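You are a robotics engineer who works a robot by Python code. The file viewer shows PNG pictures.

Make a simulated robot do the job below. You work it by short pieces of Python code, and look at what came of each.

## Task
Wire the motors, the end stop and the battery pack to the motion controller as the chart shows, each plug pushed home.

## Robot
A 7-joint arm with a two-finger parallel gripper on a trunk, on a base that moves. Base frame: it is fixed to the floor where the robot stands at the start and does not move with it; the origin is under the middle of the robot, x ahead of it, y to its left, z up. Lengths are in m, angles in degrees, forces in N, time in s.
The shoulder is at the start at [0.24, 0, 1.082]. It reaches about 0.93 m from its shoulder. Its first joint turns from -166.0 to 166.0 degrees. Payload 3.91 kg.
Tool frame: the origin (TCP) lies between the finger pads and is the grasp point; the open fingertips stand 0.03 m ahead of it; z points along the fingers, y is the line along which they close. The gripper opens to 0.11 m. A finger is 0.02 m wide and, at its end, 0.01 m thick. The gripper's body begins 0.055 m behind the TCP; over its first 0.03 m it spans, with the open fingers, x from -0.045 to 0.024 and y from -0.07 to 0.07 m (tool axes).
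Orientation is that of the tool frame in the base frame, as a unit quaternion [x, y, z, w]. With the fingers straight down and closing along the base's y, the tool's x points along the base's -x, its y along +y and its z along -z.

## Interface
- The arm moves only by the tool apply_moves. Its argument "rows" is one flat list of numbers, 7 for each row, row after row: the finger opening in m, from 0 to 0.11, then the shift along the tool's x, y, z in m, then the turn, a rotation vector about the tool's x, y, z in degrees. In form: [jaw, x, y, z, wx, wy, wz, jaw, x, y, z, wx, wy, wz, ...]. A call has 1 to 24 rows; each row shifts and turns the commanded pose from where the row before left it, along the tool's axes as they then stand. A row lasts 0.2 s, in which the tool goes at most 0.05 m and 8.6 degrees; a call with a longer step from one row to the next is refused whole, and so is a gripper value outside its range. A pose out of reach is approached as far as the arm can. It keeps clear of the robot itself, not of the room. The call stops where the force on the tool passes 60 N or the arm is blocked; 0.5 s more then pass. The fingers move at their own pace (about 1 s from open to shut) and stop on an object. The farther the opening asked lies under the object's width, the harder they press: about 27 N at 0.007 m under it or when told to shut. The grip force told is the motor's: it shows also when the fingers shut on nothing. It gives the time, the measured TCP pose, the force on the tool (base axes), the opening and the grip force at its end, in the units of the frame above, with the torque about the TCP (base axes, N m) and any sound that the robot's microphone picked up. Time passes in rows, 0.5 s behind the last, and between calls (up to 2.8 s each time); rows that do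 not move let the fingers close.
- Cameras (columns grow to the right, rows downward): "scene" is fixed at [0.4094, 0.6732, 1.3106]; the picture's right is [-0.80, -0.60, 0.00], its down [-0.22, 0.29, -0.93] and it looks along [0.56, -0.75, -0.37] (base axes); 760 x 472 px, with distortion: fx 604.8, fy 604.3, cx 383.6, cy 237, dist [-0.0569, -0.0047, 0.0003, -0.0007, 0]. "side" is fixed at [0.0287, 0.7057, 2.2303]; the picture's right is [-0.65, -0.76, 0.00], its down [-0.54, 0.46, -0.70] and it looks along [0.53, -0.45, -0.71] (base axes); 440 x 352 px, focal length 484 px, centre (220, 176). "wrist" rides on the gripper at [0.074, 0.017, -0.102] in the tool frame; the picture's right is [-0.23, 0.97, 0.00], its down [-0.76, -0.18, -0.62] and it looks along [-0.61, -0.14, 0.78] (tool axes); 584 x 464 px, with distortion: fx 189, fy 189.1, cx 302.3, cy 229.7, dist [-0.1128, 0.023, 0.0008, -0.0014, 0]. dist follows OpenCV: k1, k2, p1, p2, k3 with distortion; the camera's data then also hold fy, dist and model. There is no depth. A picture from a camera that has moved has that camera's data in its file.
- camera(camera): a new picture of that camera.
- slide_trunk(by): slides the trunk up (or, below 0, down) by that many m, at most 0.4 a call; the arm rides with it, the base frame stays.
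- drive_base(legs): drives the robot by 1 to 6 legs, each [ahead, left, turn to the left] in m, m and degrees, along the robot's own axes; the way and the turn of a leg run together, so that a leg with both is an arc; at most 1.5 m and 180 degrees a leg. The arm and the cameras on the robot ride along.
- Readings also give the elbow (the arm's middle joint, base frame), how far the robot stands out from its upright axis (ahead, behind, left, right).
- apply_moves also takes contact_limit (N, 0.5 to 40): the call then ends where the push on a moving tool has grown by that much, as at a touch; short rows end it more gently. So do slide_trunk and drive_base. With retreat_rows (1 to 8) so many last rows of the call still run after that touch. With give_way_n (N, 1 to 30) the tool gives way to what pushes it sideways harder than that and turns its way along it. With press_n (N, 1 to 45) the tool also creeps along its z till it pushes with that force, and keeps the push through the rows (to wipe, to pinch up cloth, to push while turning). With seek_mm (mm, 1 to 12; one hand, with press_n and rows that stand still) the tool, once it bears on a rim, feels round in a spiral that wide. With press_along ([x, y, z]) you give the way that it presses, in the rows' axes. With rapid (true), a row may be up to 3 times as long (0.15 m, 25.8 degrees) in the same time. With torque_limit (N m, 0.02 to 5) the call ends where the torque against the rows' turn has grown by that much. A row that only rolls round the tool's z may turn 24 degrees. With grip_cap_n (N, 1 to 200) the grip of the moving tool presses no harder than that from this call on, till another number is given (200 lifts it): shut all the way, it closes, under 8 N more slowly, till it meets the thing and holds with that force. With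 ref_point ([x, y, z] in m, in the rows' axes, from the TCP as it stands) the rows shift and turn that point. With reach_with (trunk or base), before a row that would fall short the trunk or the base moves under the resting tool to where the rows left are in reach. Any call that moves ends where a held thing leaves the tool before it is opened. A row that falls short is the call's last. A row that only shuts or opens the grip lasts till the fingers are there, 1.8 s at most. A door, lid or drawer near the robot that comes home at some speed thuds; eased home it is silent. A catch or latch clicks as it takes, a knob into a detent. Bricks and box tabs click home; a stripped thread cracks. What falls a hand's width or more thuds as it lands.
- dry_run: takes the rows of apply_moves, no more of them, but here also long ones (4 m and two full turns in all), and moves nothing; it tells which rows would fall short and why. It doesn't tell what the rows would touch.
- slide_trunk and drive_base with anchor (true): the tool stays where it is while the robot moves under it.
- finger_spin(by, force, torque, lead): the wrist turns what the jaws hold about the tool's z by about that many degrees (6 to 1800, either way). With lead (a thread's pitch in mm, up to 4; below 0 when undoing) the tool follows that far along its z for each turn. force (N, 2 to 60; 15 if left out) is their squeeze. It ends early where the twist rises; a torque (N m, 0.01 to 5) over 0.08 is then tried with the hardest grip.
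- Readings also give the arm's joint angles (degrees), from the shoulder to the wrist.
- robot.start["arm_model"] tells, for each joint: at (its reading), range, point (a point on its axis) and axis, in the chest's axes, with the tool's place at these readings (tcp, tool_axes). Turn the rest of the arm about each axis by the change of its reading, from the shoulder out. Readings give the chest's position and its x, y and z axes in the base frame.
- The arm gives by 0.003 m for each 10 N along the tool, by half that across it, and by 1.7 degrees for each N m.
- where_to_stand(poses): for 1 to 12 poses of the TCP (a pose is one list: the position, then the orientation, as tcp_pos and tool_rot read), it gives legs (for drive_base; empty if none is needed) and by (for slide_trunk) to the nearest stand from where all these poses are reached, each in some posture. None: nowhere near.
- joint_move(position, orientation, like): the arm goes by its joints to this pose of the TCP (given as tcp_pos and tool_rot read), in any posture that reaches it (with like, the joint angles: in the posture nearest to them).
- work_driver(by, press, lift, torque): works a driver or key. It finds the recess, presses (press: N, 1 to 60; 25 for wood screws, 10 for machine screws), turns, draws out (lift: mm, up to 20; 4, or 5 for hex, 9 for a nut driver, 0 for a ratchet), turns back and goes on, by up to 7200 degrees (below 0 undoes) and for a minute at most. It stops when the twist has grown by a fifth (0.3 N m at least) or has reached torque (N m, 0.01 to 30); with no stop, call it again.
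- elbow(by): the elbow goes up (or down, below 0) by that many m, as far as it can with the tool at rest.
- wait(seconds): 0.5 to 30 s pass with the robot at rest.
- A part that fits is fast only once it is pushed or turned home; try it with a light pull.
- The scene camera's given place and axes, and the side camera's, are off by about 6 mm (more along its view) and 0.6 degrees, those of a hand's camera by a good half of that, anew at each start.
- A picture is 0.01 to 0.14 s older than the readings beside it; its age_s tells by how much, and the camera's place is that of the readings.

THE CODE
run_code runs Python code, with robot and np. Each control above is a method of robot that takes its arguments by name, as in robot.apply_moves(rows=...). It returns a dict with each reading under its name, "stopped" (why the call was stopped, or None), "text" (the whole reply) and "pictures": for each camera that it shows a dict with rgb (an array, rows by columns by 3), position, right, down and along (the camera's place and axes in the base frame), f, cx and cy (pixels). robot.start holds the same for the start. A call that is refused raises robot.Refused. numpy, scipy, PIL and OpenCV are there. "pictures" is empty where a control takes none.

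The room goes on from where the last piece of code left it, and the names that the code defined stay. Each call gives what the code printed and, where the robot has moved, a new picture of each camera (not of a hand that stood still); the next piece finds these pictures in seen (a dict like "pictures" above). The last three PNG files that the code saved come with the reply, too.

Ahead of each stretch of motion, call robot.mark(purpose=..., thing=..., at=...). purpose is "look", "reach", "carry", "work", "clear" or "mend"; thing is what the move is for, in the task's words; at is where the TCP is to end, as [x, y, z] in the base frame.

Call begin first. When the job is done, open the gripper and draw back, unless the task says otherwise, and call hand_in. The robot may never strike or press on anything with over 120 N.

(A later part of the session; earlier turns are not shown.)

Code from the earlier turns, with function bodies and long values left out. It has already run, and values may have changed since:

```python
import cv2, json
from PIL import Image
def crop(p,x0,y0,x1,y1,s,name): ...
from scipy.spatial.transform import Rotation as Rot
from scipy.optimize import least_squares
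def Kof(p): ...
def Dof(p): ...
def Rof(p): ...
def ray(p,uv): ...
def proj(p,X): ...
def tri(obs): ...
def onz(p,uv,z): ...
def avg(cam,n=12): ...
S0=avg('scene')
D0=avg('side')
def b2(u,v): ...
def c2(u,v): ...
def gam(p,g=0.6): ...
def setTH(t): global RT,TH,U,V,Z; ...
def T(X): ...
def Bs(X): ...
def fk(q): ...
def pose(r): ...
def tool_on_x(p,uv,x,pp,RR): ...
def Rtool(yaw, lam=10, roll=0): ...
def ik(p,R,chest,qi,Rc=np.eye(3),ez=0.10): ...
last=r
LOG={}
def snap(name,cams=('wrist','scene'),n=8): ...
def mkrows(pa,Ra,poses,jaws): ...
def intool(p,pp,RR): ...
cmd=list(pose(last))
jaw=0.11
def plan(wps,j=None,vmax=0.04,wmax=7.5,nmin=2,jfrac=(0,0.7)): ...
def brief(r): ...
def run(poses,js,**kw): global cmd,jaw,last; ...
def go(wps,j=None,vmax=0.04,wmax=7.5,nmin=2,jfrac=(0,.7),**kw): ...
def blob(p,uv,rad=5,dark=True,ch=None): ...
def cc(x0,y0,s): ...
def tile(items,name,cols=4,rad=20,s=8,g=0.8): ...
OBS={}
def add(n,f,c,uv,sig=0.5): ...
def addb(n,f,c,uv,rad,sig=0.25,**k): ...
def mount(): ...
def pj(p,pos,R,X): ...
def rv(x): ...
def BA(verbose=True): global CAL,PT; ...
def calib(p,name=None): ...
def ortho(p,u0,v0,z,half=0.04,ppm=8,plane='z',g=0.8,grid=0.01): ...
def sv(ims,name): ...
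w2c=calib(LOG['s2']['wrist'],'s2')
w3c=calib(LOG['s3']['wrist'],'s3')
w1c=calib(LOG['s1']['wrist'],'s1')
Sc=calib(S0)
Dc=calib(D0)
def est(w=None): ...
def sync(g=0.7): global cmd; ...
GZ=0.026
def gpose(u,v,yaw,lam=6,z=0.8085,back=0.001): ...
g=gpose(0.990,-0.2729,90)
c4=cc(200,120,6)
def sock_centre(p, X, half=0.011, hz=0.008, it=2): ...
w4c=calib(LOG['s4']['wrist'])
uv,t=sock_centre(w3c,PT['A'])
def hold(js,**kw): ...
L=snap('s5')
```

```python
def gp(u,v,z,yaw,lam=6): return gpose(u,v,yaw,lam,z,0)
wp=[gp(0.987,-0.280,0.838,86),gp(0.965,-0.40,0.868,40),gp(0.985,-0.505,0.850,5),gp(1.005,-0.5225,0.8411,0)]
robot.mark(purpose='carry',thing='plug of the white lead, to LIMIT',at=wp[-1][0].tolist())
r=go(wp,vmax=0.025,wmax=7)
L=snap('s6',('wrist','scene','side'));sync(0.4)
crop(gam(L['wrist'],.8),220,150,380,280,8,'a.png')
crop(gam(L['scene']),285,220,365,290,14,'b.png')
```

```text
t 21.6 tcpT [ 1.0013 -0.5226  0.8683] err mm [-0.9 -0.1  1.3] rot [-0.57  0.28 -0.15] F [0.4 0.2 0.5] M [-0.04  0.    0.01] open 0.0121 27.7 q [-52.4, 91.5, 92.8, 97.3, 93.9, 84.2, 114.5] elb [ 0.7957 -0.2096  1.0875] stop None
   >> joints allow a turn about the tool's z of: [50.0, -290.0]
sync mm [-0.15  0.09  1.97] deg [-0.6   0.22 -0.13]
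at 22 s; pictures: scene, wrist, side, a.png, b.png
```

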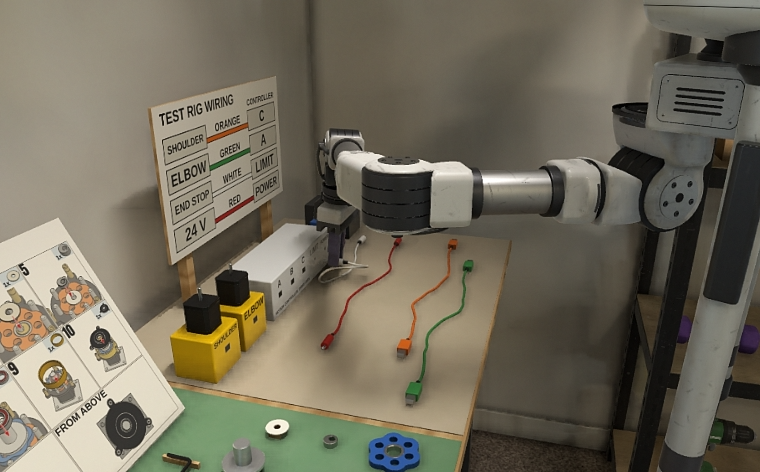

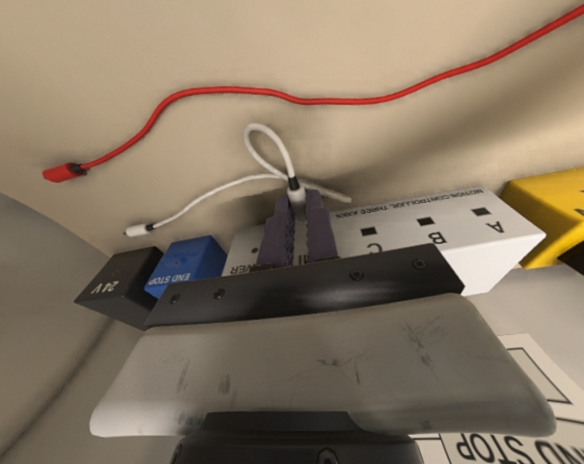

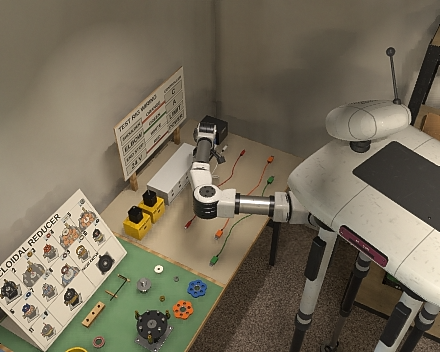

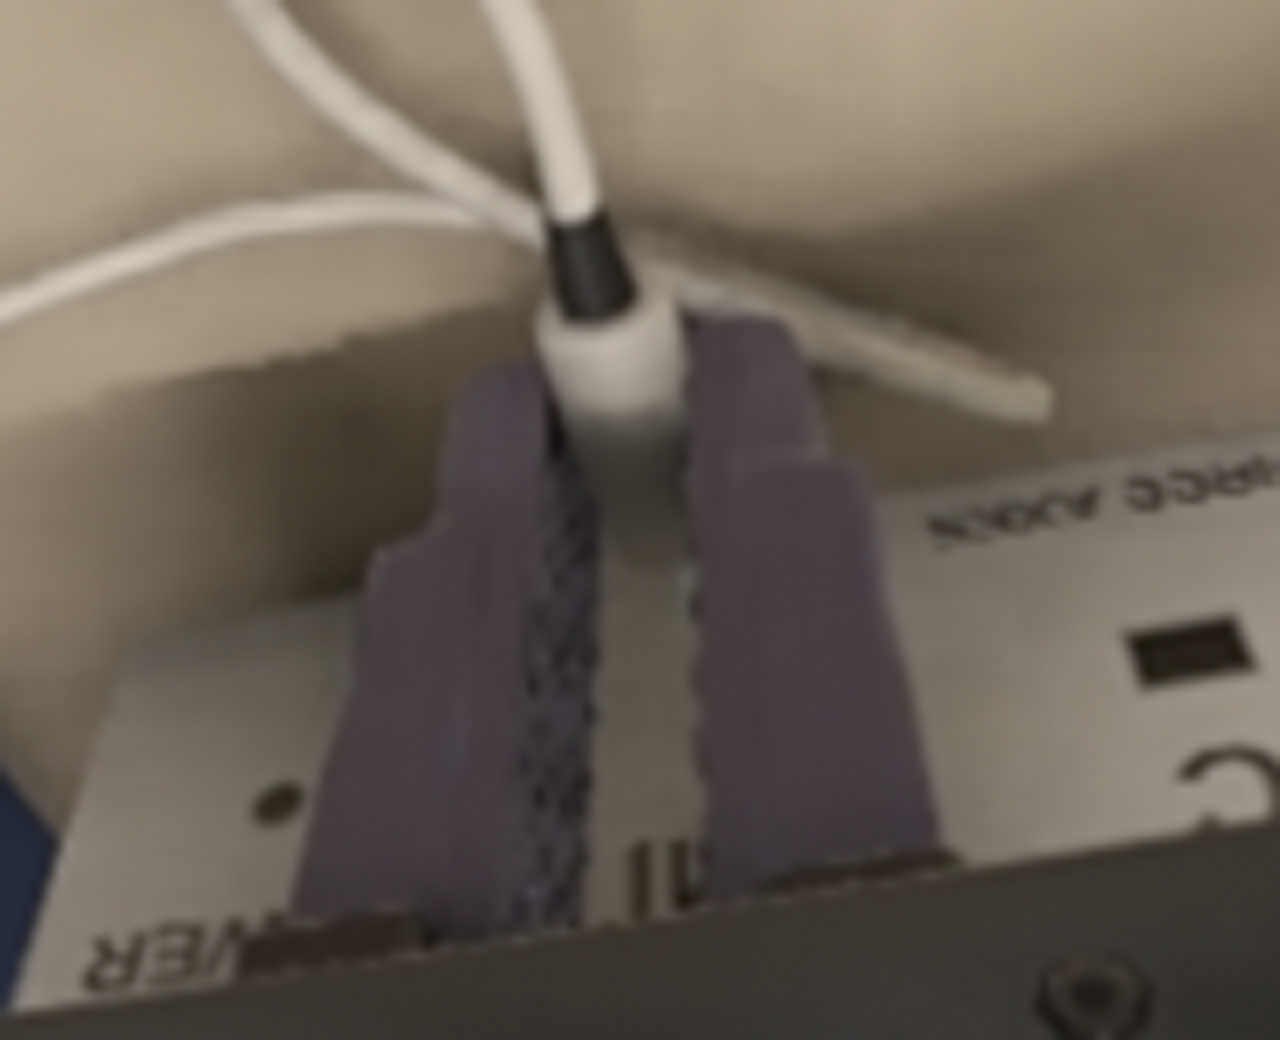

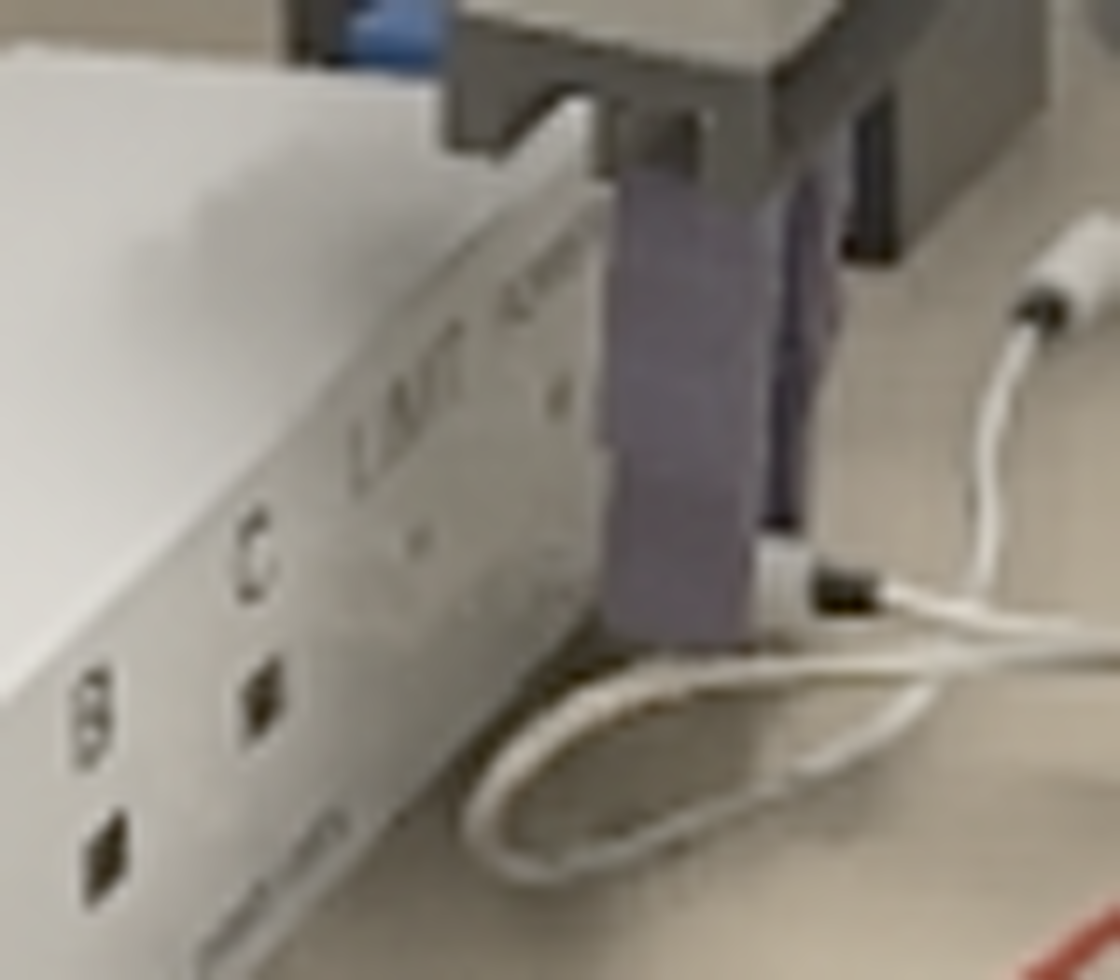

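```python
def addsock(n,f,sig=0.25,X=None):
    wc=calib(LOG[f]['wrist'],f);small=n in('LIM','POW','ES','BAT')
    uv,t=sock_centre(wc,PT[n] if X is None else X,*( (0.006,0.006) if small else (0.011,0.008)),it=3);print(n,f,uv,t);add(n,f,'wrist',uv,sig)
for n in ['A','B','C']: addsock(n,'s6')
addb('POW','s6','wrist',cc(220,150,8)(277,805),4,0.4)
print(OBS['POW'][('s6','wrist')],cc(220,150,8)(277,805))
add('POW','s6','wrist',cc(220,150,8)(277,805),0.3)
add('wR','s6','wrist',(136.5,230.5),1);add('rR','s6','wrist',(60,172.5),1)
BA(['C','LIM','POW','wR','rR'])
Sc=calib(S0);Dc=calib(D0)
def cyl(c,d,segs):
    d=d/np.linalg.norm(d);a=np.cross(d,[0,0,1.]);a/=np.linalg.norm(a);b=np.cross(a,d);t=np.linspace(0,2*np.pi,25);out=[]
    for s,r_ in segs: out.append(c+s*d+r_*(np.cos(t)[:,None]*a+np.sin(t)[:,None]*b))
    return out
def over(p,centre,curves,rad=30,s=10,g=0.7,stretch=True):
    uv=proj(p,centre)[0];M=np.array([[s,0,rad*s-uv[0]*s],[0,s,rad*s-uv[1]*s]],float)
    c=cv2.warpAffine(p['rgbf'],M,(2*rad*s,2*rad*s),flags=cv2.INTER_CUBIC)
    lo,hi=(np.percentile(c,0.5),np.percentile(c,99.7)) if stretch else (0,255)
    c=np.ascontiguousarray((255*np.clip((c-lo)/(hi-lo),0,1)**g).astype(np.uint8))
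    for cv in curves:
        q=(proj(p,cv)-uv)*s+rad*s;cv2.polylines(c,[np.round(q*16).astype(np.int32)],False,(0,255,255),1,cv2.LINE_AA,4)
    return c
def plugpose(f,c_t,lam):
    tp,R=calib(LOG[f]['wrist'],f)['tool'];l=np.radians(lam)
    return tp+R@np.array(c_t),R@np.array([-np.cos(l),0,np.sin(l)])
WH=[(-.024,.0028),(-.014,.004),(-.014,.0065),(.014,.0065),(.014,.00175),(.028,.00175)]
add('A','s5','wrist',sock_centre(calib(LOG['s5']['wrist']),PT['A'])[0],.4);add('rL','s5','wrist',c4(1042,345),.7)
def showplug(frames,c_t,lam,model,name):
    ims=[]
    for f in frames:
        c,d=plugpose(f,c_t,lam);cv=model(c,d) if callable(model) else cyl(c,d,model)
        ims.append([over(calib(LOG[f]['wrist'],f),c,cv,36,7),over(calib(LOG[f]['scene']),c,cv,21,12),over(calib(LOG[f]['scene']),c,[],21,12,1.)])
    sv(ims,name)
showplug(['s5','s6'],[-0.001,0,0.0265],6,WH,'a.png')
```

```text
A s6 [480.4225 211.1904] [ 1.048  -0.3642  0.843 ]
B s6 [425.0582 220.9351] [ 1.048  -0.4166  0.8431]
C s6 [368.0386 230.9078] [ 1.048  -0.4689  0.8433]
(array([254.4272, 249.9728]), 0.4) [254.1875 250.1875]
cost 33.882976939122486 n 119
scene [-10.0163   8.9585   4.8337  -0.3273  -0.0717   0.1037] 
side [-1.4236  3.5515 -1.8429 -0.0402  0.0091  0.1796] 
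wrist [ 1.7828  1.6014  1.0062  0.2427 -0.2294  0.2245] [0.4415 0.3646 0.7928 0.1329 0.1056 0.1062] 
fing [-0.6021  0.5495  0.177 ] face yaw 0.4103172205597817 0.17431166706928355
s1 [-0.04 -0.03 -0.04 -0.04  0.01  0.1 ]
s2 [ 0.47  0.35  0.24  0.01 -0.07  0.05]
s3 [ 0.05 -0.08 -0.27 -0.   -0.   -0.05]
s4 [-0.09 -0.29  0.44 -0.01 -0.   -0.01]
s6 [-0.3   0.03 -0.35  0.04  0.03 -0.  ]
C [ 1.0494 -0.4681  0.841 ] [0.58 0.43 0.93]
LIM [ 1.0498 -0.5243  0.841 ] [0.75 0.6  0.94]
POW [ 1.0502 -0.5806  0.841 ] [0.91 0.54 0.94]
wR [ 1.0149 -0.7283  0.8086] [2.29 2.03 1.22]
rR [ 0.9349 -0.7422  0.8076] [1.52 1.98 1.15]
  out ('sh', 's0', 'side', array([0.7518, 0.3197]), 0.35)
  out ('wR', 's6', 'wrist', array([-0.6584, -2.159 ]), 1)
at 22 s; pictures: a.png
```

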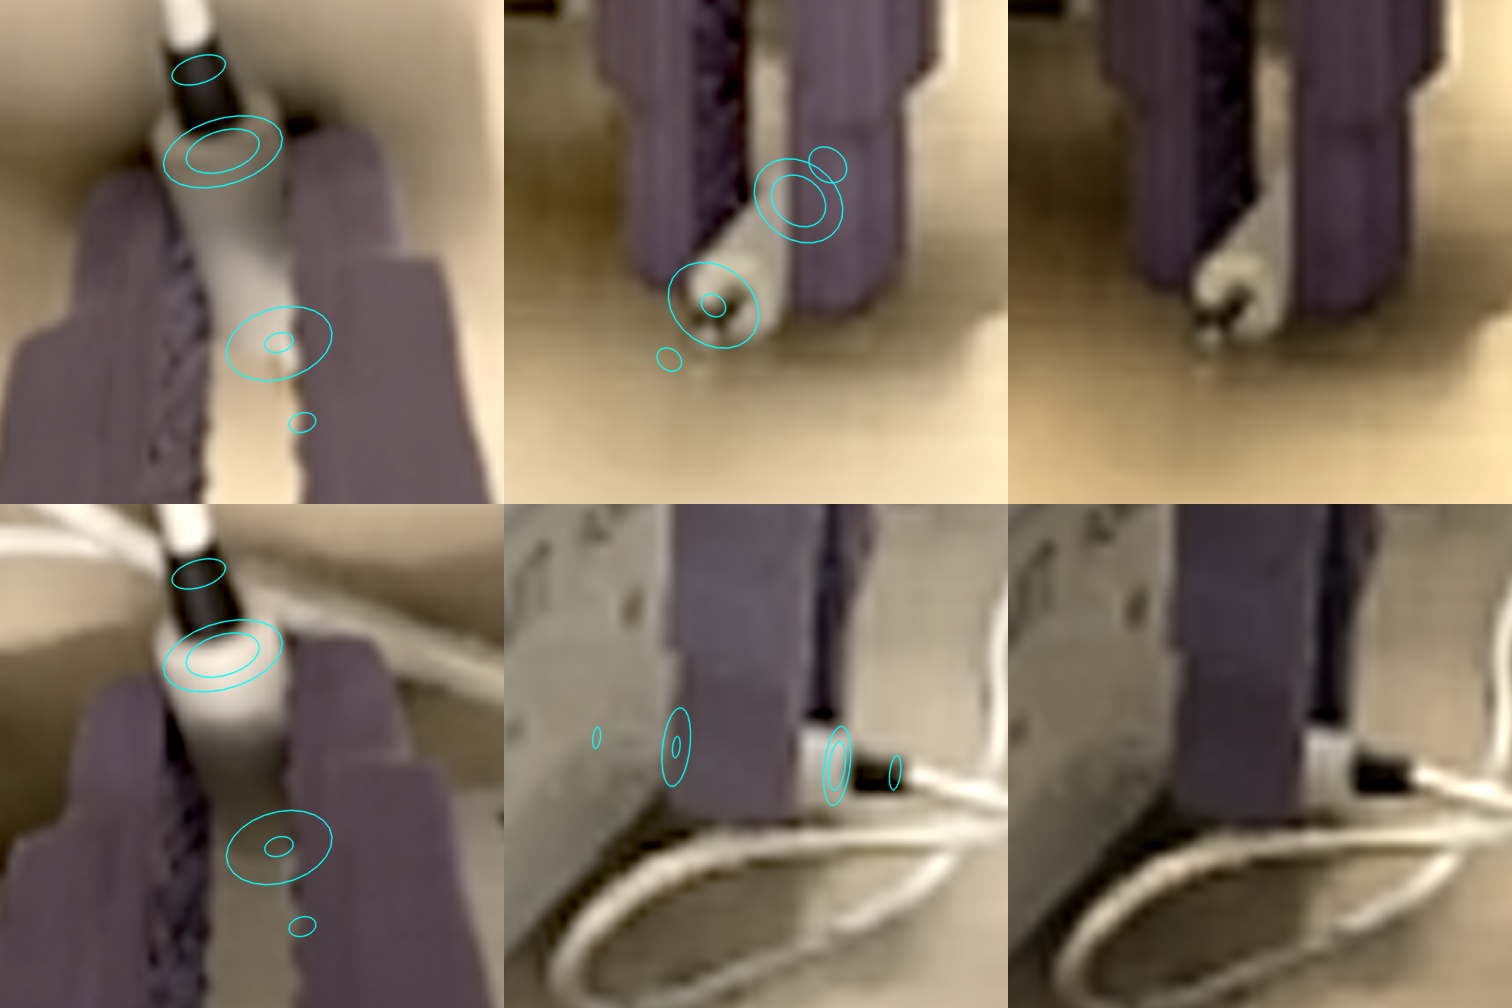

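```python
del OBS['wR'][('s6','wrist')]
BA(['C','LIM','POW','wL','rL']);Sc=calib(S0)
WH=[(-.024,.0028),(-.014,.004),(-.014,.0065),(.014,.0065),(.014,.00175),(.026,.00175)]
RD=[(-.024,.0028),(-.014,.004),(-.014,.006),(.014,.006),(.014,.00275),(.0235,.00275)]
sv([[over(calib(LOG[f]['wrist'],f),PT[k],cyl(PT[k],V,m),36,7) for f in('s2','s4')]+[over(Sc,PT[k],cyl(PT[k],V,m),21,12)] for k,m in(('wL',WH),('rL',RD))],'b.png')
showplug(['s5','s6'],[0.002,0,0.0265],6,WH,'a.png')
```

```text
cost 32.651447017085914 n 121
scene [-9.6683  9.4464  5.0698 -0.3206 -0.108   0.0593] 
side [-0.9211  3.6215 -1.4925 -0.0214 -0.0059  0.1193] 
wrist [ 1.9914  1.6883  1.0963  0.3123 -0.2296  0.2007] [0.4347 0.3641 0.7958 0.1306 0.1053 0.1047] 
fing [-0.5892  0.571   0.2318] face yaw 0.36723083816212804 0.17329288298266704
s1 [-0.09 -0.01 -0.05 -0.03  0.03  0.09]
s2 [ 0.54  0.4   0.29  0.01 -0.08  0.04]
s3 [ 0.13  0.08 -0.18 -0.   -0.02 -0.04]
s4 [-0.02 -0.12  0.59 -0.02 -0.01  0.01]
s5 [-0.19 -0.55 -0.27  0.02  0.02 -0.05]
s6 [-0.25  0.09 -0.28  0.05  0.03  0.02]
C [ 1.0493 -0.468   0.8412] [0.58 0.43 0.94]
LIM [ 1.0496 -0.5242  0.8412] [0.76 0.6  0.94]
POW [ 1.05   -0.5804  0.8412] [0.92 0.54 0.94]
wL [ 1.0117 -0.273   0.8087] [0.43 0.56 1.01]
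rL [ 0.9335 -0.2865  0.8074] [0.36 0.38 0.92]
  out ('sh', 's0', 'side', array([0.7405, 0.3211]), 0.35)
at 22 s; pictures: b.png, a.png
```

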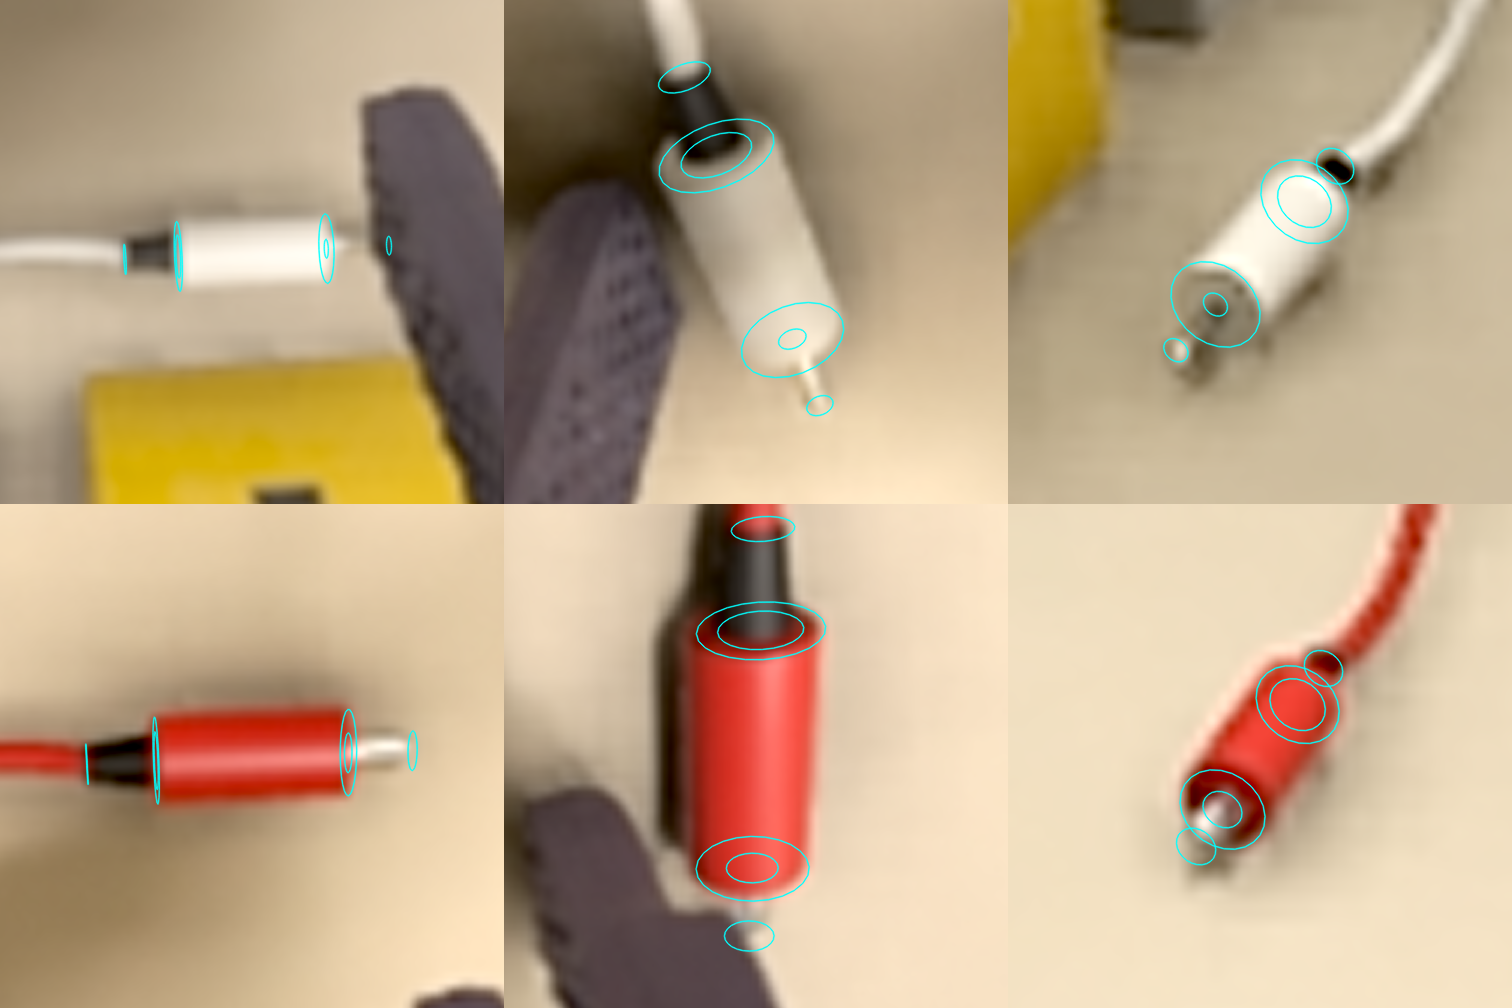

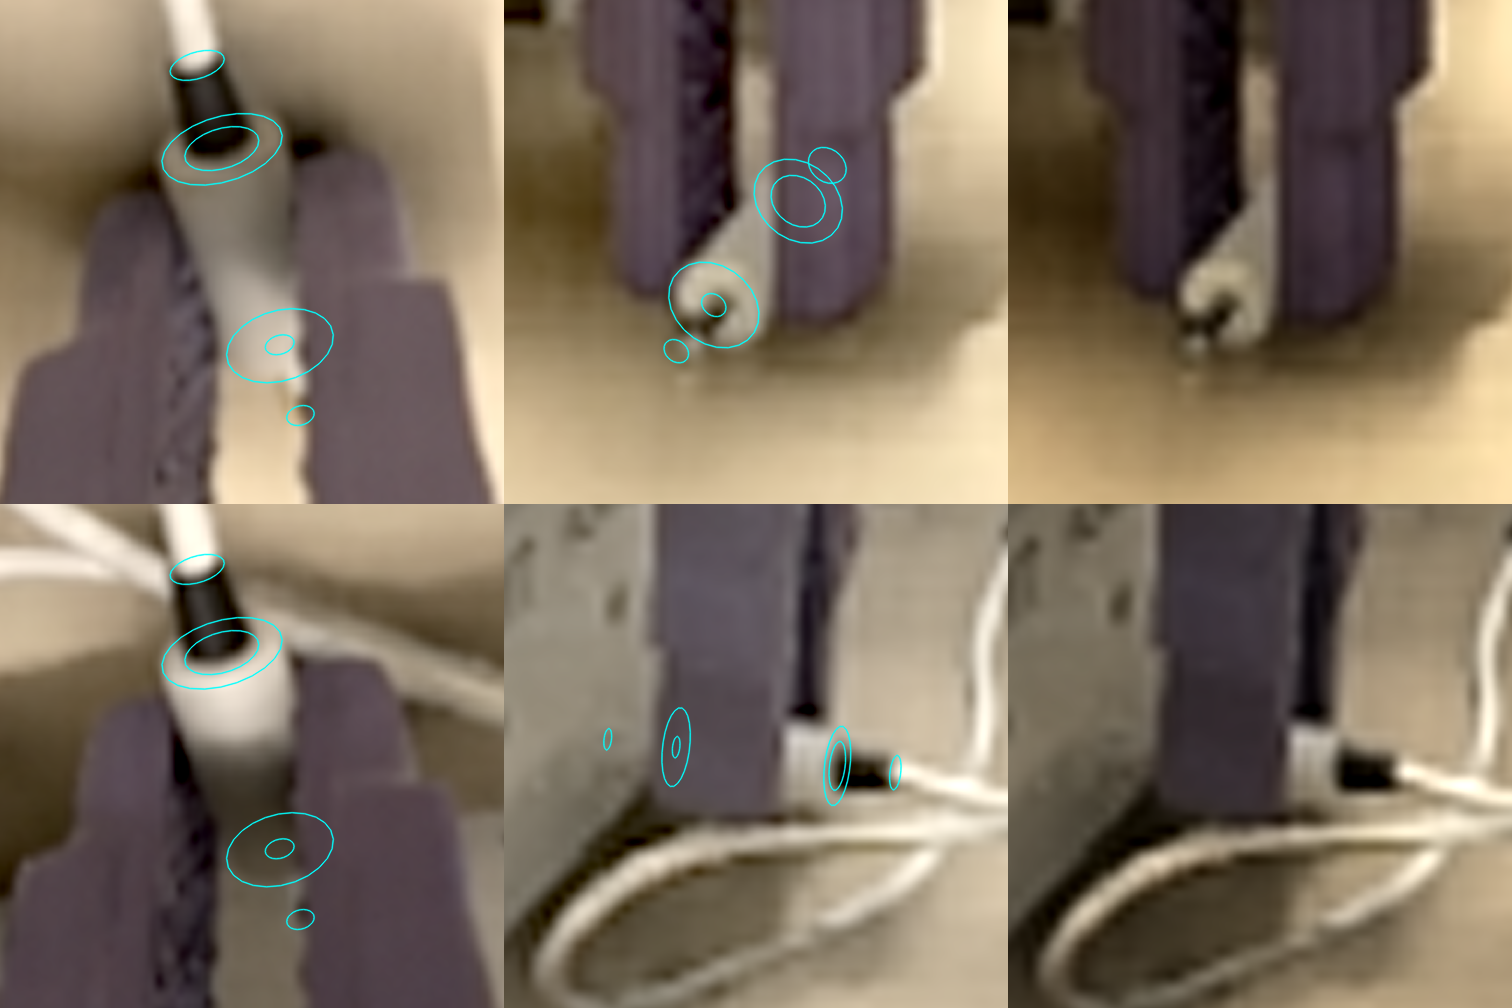

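```python
setTH(np.radians(21.0))
def dirt(lam): l=np.radians(lam);return np.array([-np.cos(l),0,np.sin(l)])
HP=dict(c=np.array([0.002,0.0002,0.0265]),lam=6,tip=0.026)
def tipt(): return HP['c']+HP['tip']*dirt(HP['lam'])
def status(f,sock):
    tp,R=calib(LOG[f]['wrist'],f)['tool'];e=T(tp+R@tipt()-PT[sock])*1e3
    a=T(Rot.from_matrix(R@Rtool(0,HP['lam']).T).as_rotvec(degrees=True));print('tip-socket mm',np.round(e,2),'rot',np.round(a,2));return e,a
def target(f,sock,gap,rotgain=1,off=(0,0)):
    e,a=status(f,sock);Rn=rv(-Bs(a)*rotgain)@cmd[1]
    tip=cmd[0]+cmd[1]@tipt()+Bs(np.array([-gap*1e3,off[0],off[1]])-e)*1e-3
    return tip-Rn@tipt(),Rn
tg_=target('s6','LIM',0.004)
robot.mark(purpose='carry',thing='plug of the white lead, to LIMIT',at=tg_[0].tolist())
r=go([tg_],vmax=0.005)
L=snap('s7')
for n in ['A','B','C']: addsock(n,'s7')
BA(['C','LIM','POW']);status('s7','LIM')
crop(gam(L['wrist'],.8),220,150,380,280,8,'a.png')
showplug(['s7'],HP['c'],6,WH,'b.png')
```

```text
tip-socket mm [-20.43   2.14   1.29] rot [-0.54  0.2  -0.44]
t 23.2 tcpT [ 1.0148 -0.5313  0.866 ] err mm [-0.5 -0.1 -0.4] rot [-0.15  0.01  0.08] F [0.5 0.5 0.1] M [ 0.03 -0.02  0.03] open 0.0121 27.2 q [-50.5, 91.5, 93.2, 93.8, 94.2, 84.2, 115.6] elb [ 0.8015 -0.2248  1.0927] stop None
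   >> joints allow a turn about the tool's z of: [50.0, -300.0]
A s7 [489.3681 198.5927] [ 1.0464 -0.3686  0.8409]
B s7 [431.7081 208.8001] [ 1.0464 -0.4214  0.8409]
C s7 [371.4833 219.5175] [ 1.0464 -0.4745  0.8409]
cost 32.82356034922015 n 127
scene [-9.5753  9.6351  5.2972 -0.306  -0.1196  0.0631] 
side [-0.9381  3.5974 -1.4208 -0.0158 -0.006   0.1054] 
wrist [ 2.0154  1.6753  1.1175  0.3022 -0.2349  0.179 ] [0.423  0.3536 0.7884 0.1293 0.1013 0.0923] 
fing [-0.5889  0.5876  0.2348] face yaw -0.013266122610038974 0.1583930959067802
s1 [-0.09 -0.02 -0.05 -0.03  0.04  0.09]
s2 [ 0.55  0.39  0.27  0.01 -0.08  0.04]
s3 [ 0.15  0.08 -0.18 -0.   -0.02 -0.04]
s4 [-0.03 -0.12  0.57 -0.02 -0.01  0.01]
s5 [-0.19 -0.56 -0.28  0.02  0.03 -0.05]
s6 [-0.23  0.07 -0.39  0.03  0.03  0.01]
s7 [-0.02  0.03  0.11  0.02  0.    0.01]
C [ 1.0464 -0.4744  0.841 ] [0.52 0.37 0.93]
LIM [ 1.0464 -0.5306  0.841 ] [0.69 0.56 0.93]
POW [ 1.0464 -0.5868  0.841 ] [0.83 0.48 0.94]
  out ('sh', 's0', 'side', array([0.7368, 0.3205]), 0.35)
tip-socket mm [-4.7  -0.33 -0.85] rot [ 0.18 -0.09  0.15]
at 23 s; pictures: scene, wrist, side, a.png, b.png
```

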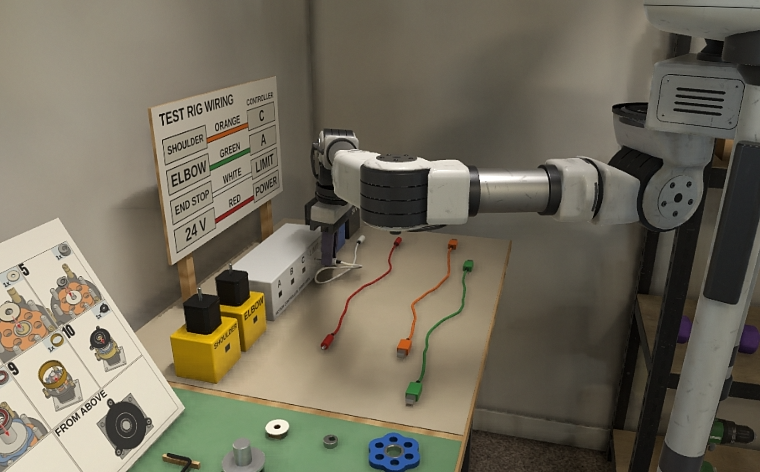

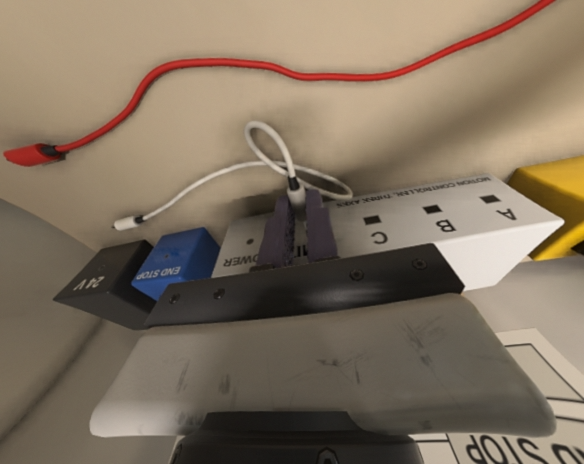

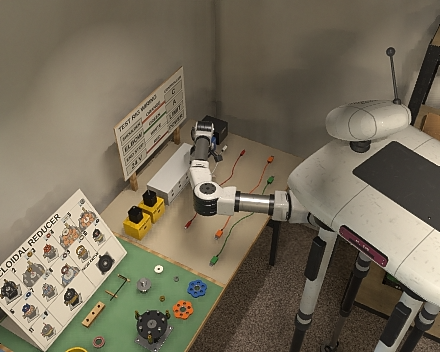

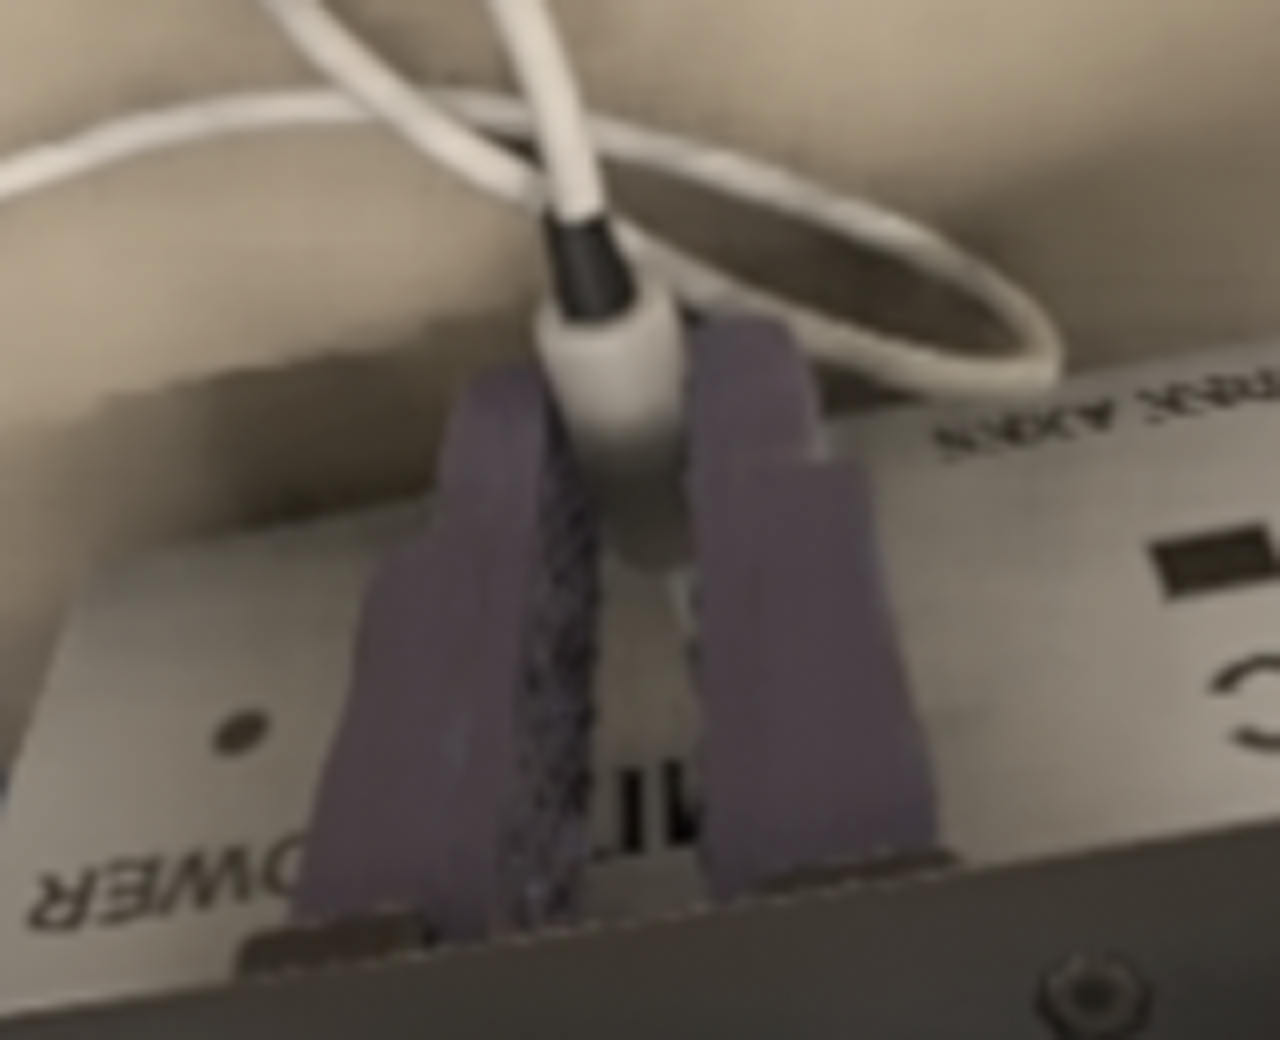

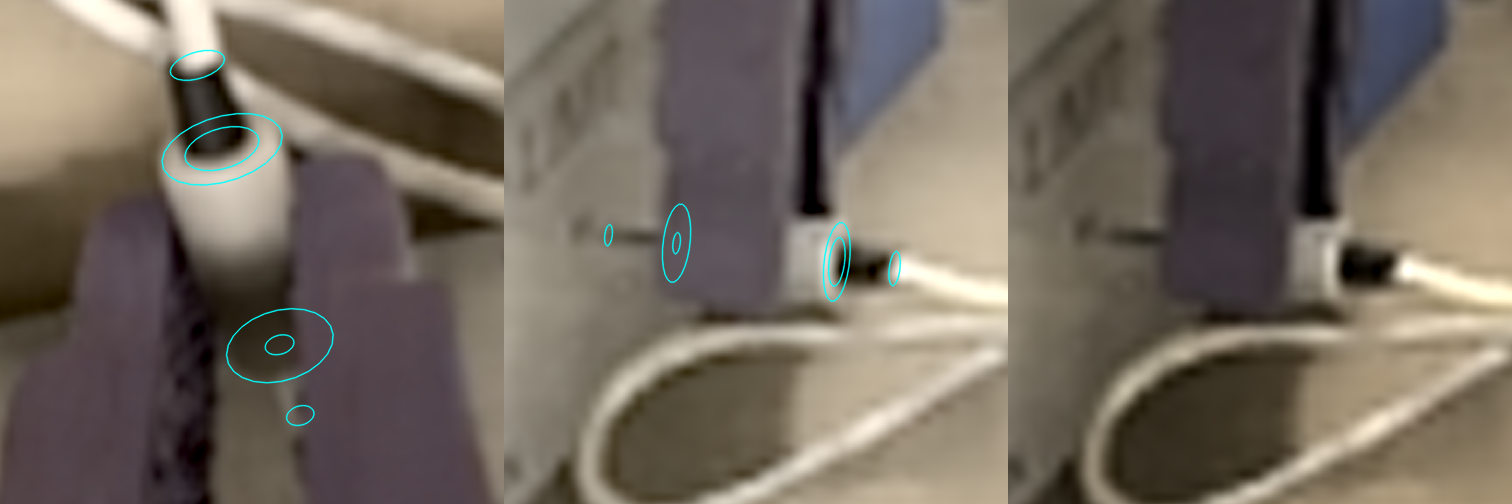

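```python
def push(d,step=0.001,lim=6,first=None,**kw):
    global cmd
    poses=[];p,R=cmd
    if first is not None:
        poses+=[((p+first[0])/2,first[1]),first];p,R=first
    n=max(1,int(np.ceil(abs(d)/step)));poses+=[(p+U*d*(i+1)/n,R) for i in range(n)]
    if lim: kw['contact_limit']=lim
    pe,Re=poses[-1]
    r=run(poses,[jaw]*len(poses),**kw)
    return r
def quick(f,sock,socks):
    snap(f)
    for n in socks: addsock(n,f)
    return loc(f,socks,sock)
def loc(f,socks,sock=None):
    w=LOG[f]['wrist'];R=Rof(w).T@CAL['mR'];tp=w['position']-R@CAL['mp']
    tp=(tp+LOG[f]['p'])/2;R=Rot.from_matrix([R,LOG[f]['R']]).mean().as_matrix();m=CAL['m']
    def res(x):
        p=tp+x[:3]*1e-3;Q=rv(x[3:])@R;o=list(x[:3]/.35)+list(x[3:]/.1)
        for n in socks:
            uv,s=OBS[n][(f,'wrist')];o+=list((pj(w,p+Q@m[0],m[1]@Q.T,PT[n])-uv)/s)
        return o
    s=least_squares(res,np.zeros(6));CAL['fr'][f]=(tp+s.x[:3]*1e-3,rv(s.x[3:])@R)
    for n in socks: del OBS[n][(f,'wrist')]
    print('loc',np.round(s.x,2),round(s.cost,2))
    if sock: return status(f,sock)
t_=target('s7','LIM',0.002,rotgain=0,off=(-0.1,-0.3))
robot.mark(purpose='work',thing='plug of the white lead, into LIMIT',at=(t_[0]+U*0.014).tolist())
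r=push(0.007,first=t_,lim=5)
quick('s8','LIM',['A','B','C'])
showplug(['s8'],HP['c'],6,WH,'b.png')
```

```text
tip-socket mm [-4.7  -0.33 -0.85] rot [ 0.18 -0.09  0.15]
t 25.0 tcpT [ 1.0212 -0.5309  0.8675] err mm [-3.9  0.   0.6] rot [-0.17 -0.1   0.08] F [0.1 0.4 1.5] M [ 0.04 -0.07  0.01] open 0.0121 27.0 q [-50.0, 91.6, 93.2, 92.4, 94.2, 84.1, 116.4] elb [ 0.8037 -0.2284  1.0893] stop stopped in row 7: the force on the tool changed by as much as was asked; the commanded pose now lies on the row's line, as far along as the tool got
   >> joints allow a turn about the tool's z of: [50.0, -290.0]
   >> stopped in row 7: the force on the tool changed by as much as was asked; the commanded pose now lies on the row's line, as far along as the tool got
A s8 [490.8967 192.3137] [ 1.0464 -0.3699  0.8405]
B s8 [432.0111 202.5912] [ 1.0464 -0.4225  0.8402]
C s8 [370.5847 213.5244] [ 1.0464 -0.4754  0.8401]
loc [-0.31  0.48  0.45  0.08  0.02  0.07] 3.17
tip-socket mm [1.42 0.31 0.12] rot [ 0.21 -0.23  0.14]
at 25 s; pictures: scene, wrist, side, b.png
```

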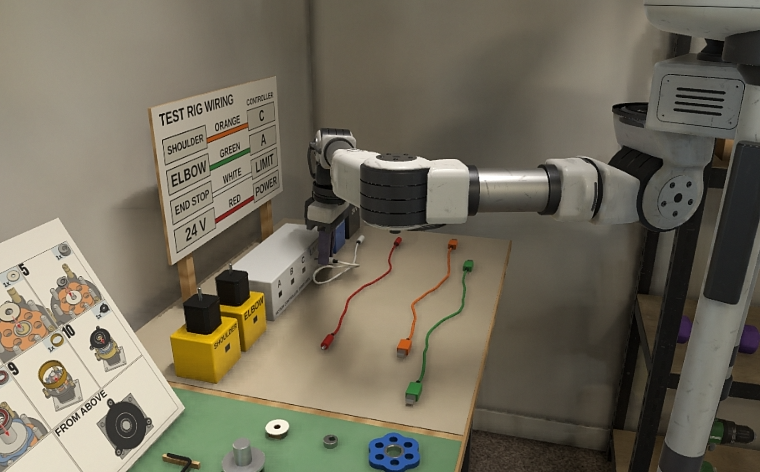

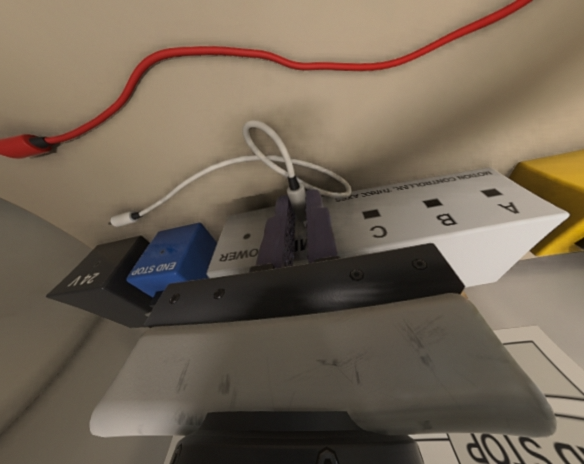

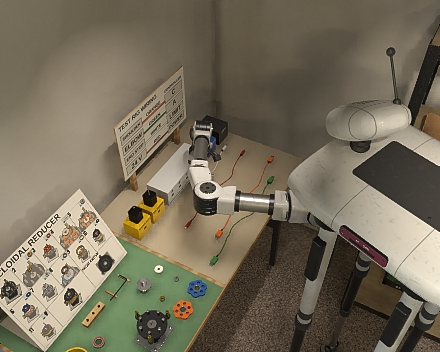

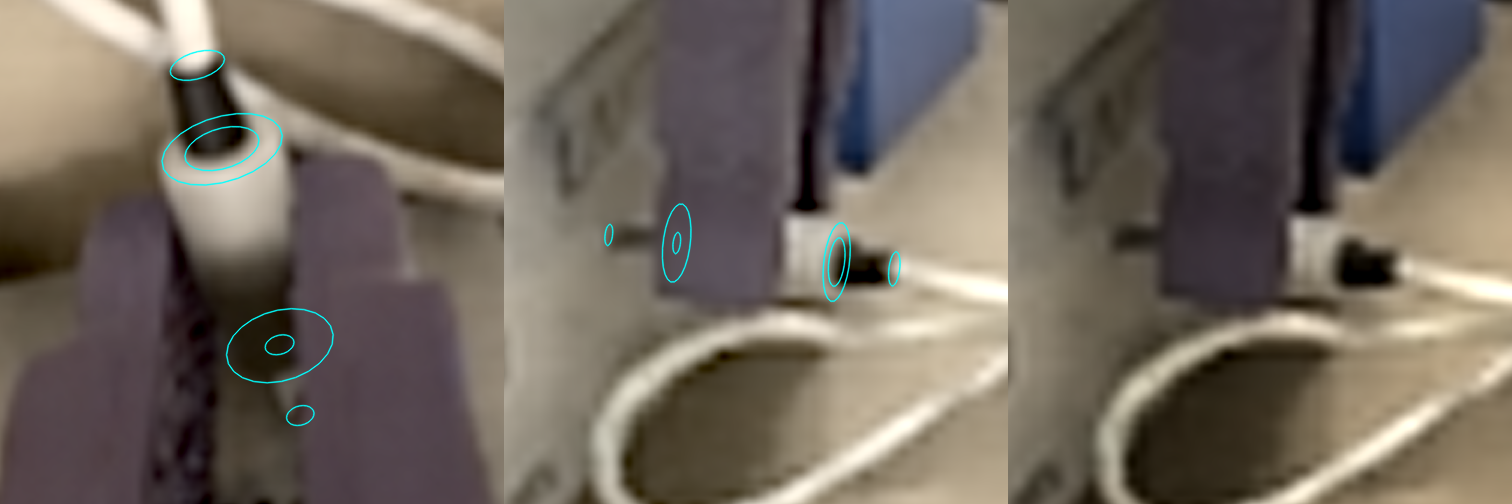

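```python
r=push(0.006,lim=10)
quick('s9','LIM',['A','B','C'])
showplug(['s9'],HP['c'],6,WH,'b.png')
```

```text
t 26.5 tcpT [ 1.0249 -0.531   0.8685] err mm [-2.3 -0.   1. ] rot [0.06 0.34 0.  ] F [-3.   0.1  1.4] M [0.05 0.05 0.01] open 0.0121 26.5 q [-49.5, 91.5, 93.1, 91.2, 93.8, 84.3, 117.3] elb [ 0.8066 -0.2291  1.0925] stop None
   >> joints allow a turn about the tool's z of: [50.0, -290.0]
A s9 [492.4944 189.0046] [ 1.0464 -0.3677  0.8399]
B s9 [432.8039 199.4522] [ 1.0464 -0.421   0.8399]
C s9 [370.607  210.6079] [ 1.0464 -0.4743  0.84  ]
loc [-0.13  0.12  0.04  0.01  0.01  0.01] 0.2
tip-socket mm [4.53 0.3  0.49] rot [0.16 0.18 0.13]
at 27 s; pictures: scene, wrist, side, b.png
```

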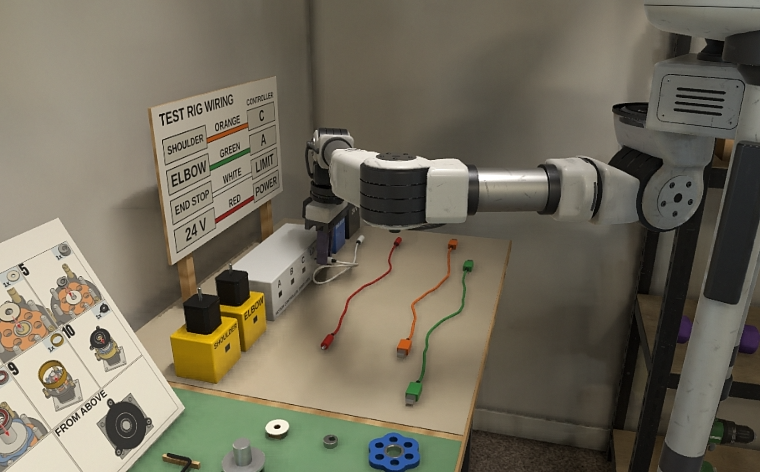

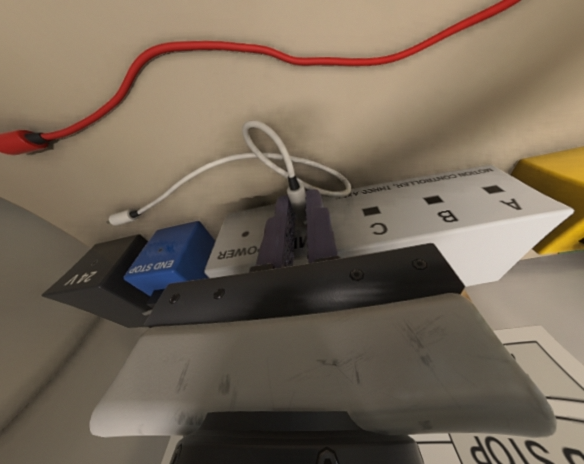

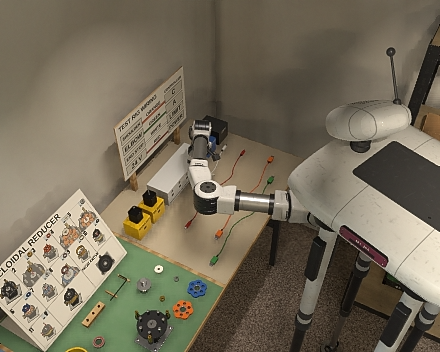

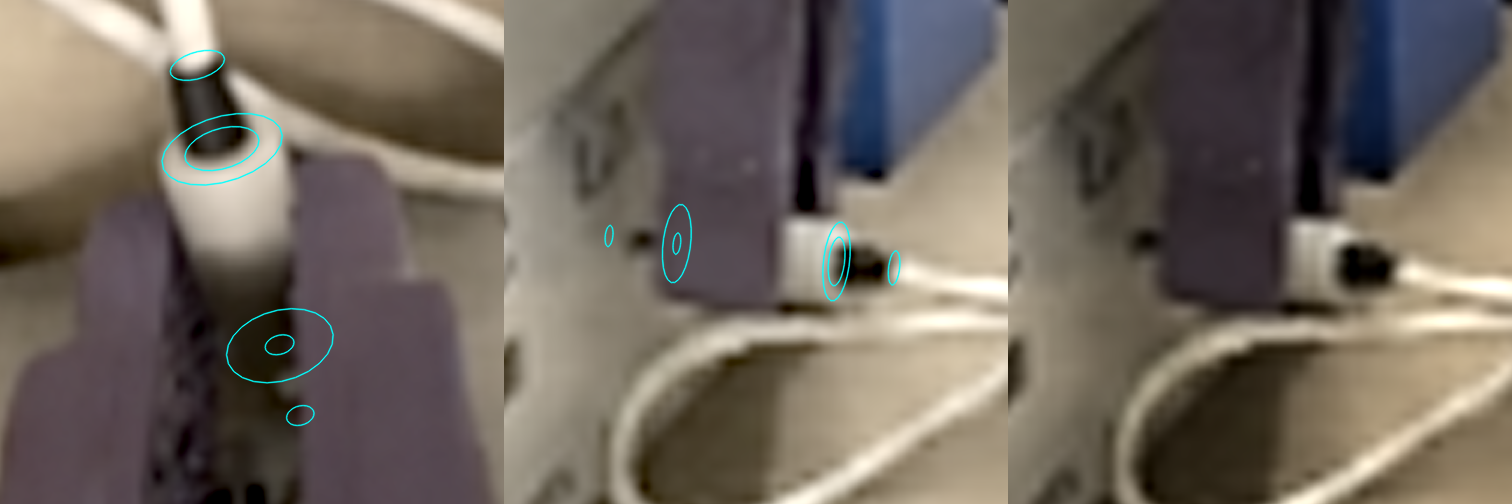

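```python
r=push(0.009,lim=14,first=(cmd[0]+U*0.002+Z*0.0004,cmd[1]))
quick('s10','LIM',['A','B','C'])
showplug(['s10'],HP['c'],6,WH,'b.png')
```

```text
t 28.9 tcpT [ 1.0316 -0.5314  0.8675] err mm [-6.6 -0.5 -0.4] rot [ 0.26  0.77 -0.1 ] F [-12.1   0.5   0. ] M [0.03 0.29 0.01] open 0.0121 27.0 q [-48.6, 91.5, 93.2, 88.7, 93.2, 84.6, 119.0] elb [ 0.8071 -0.2364  1.0908] stop None
   >> joints allow a turn about the tool's z of: [50.0, -290.0]
   >> heard: snap
A s10 [496.5426 179.7526] [ 1.0464 -0.3676  0.8408]
B s10 [434.9551 190.7625] [ 1.0464 -0.4202  0.8407]
C s10 [370.6976 202.5434] [ 1.0464 -0.4733  0.8406]
loc [ 0.45  0.01  0.4   0.05 -0.01 -0.03] 2.06
tip-socket mm [12.47  0.36  0.43] rot [ 0.35  0.58 -0.14]
at 29 s; pictures: scene, wrist, side, b.png
```

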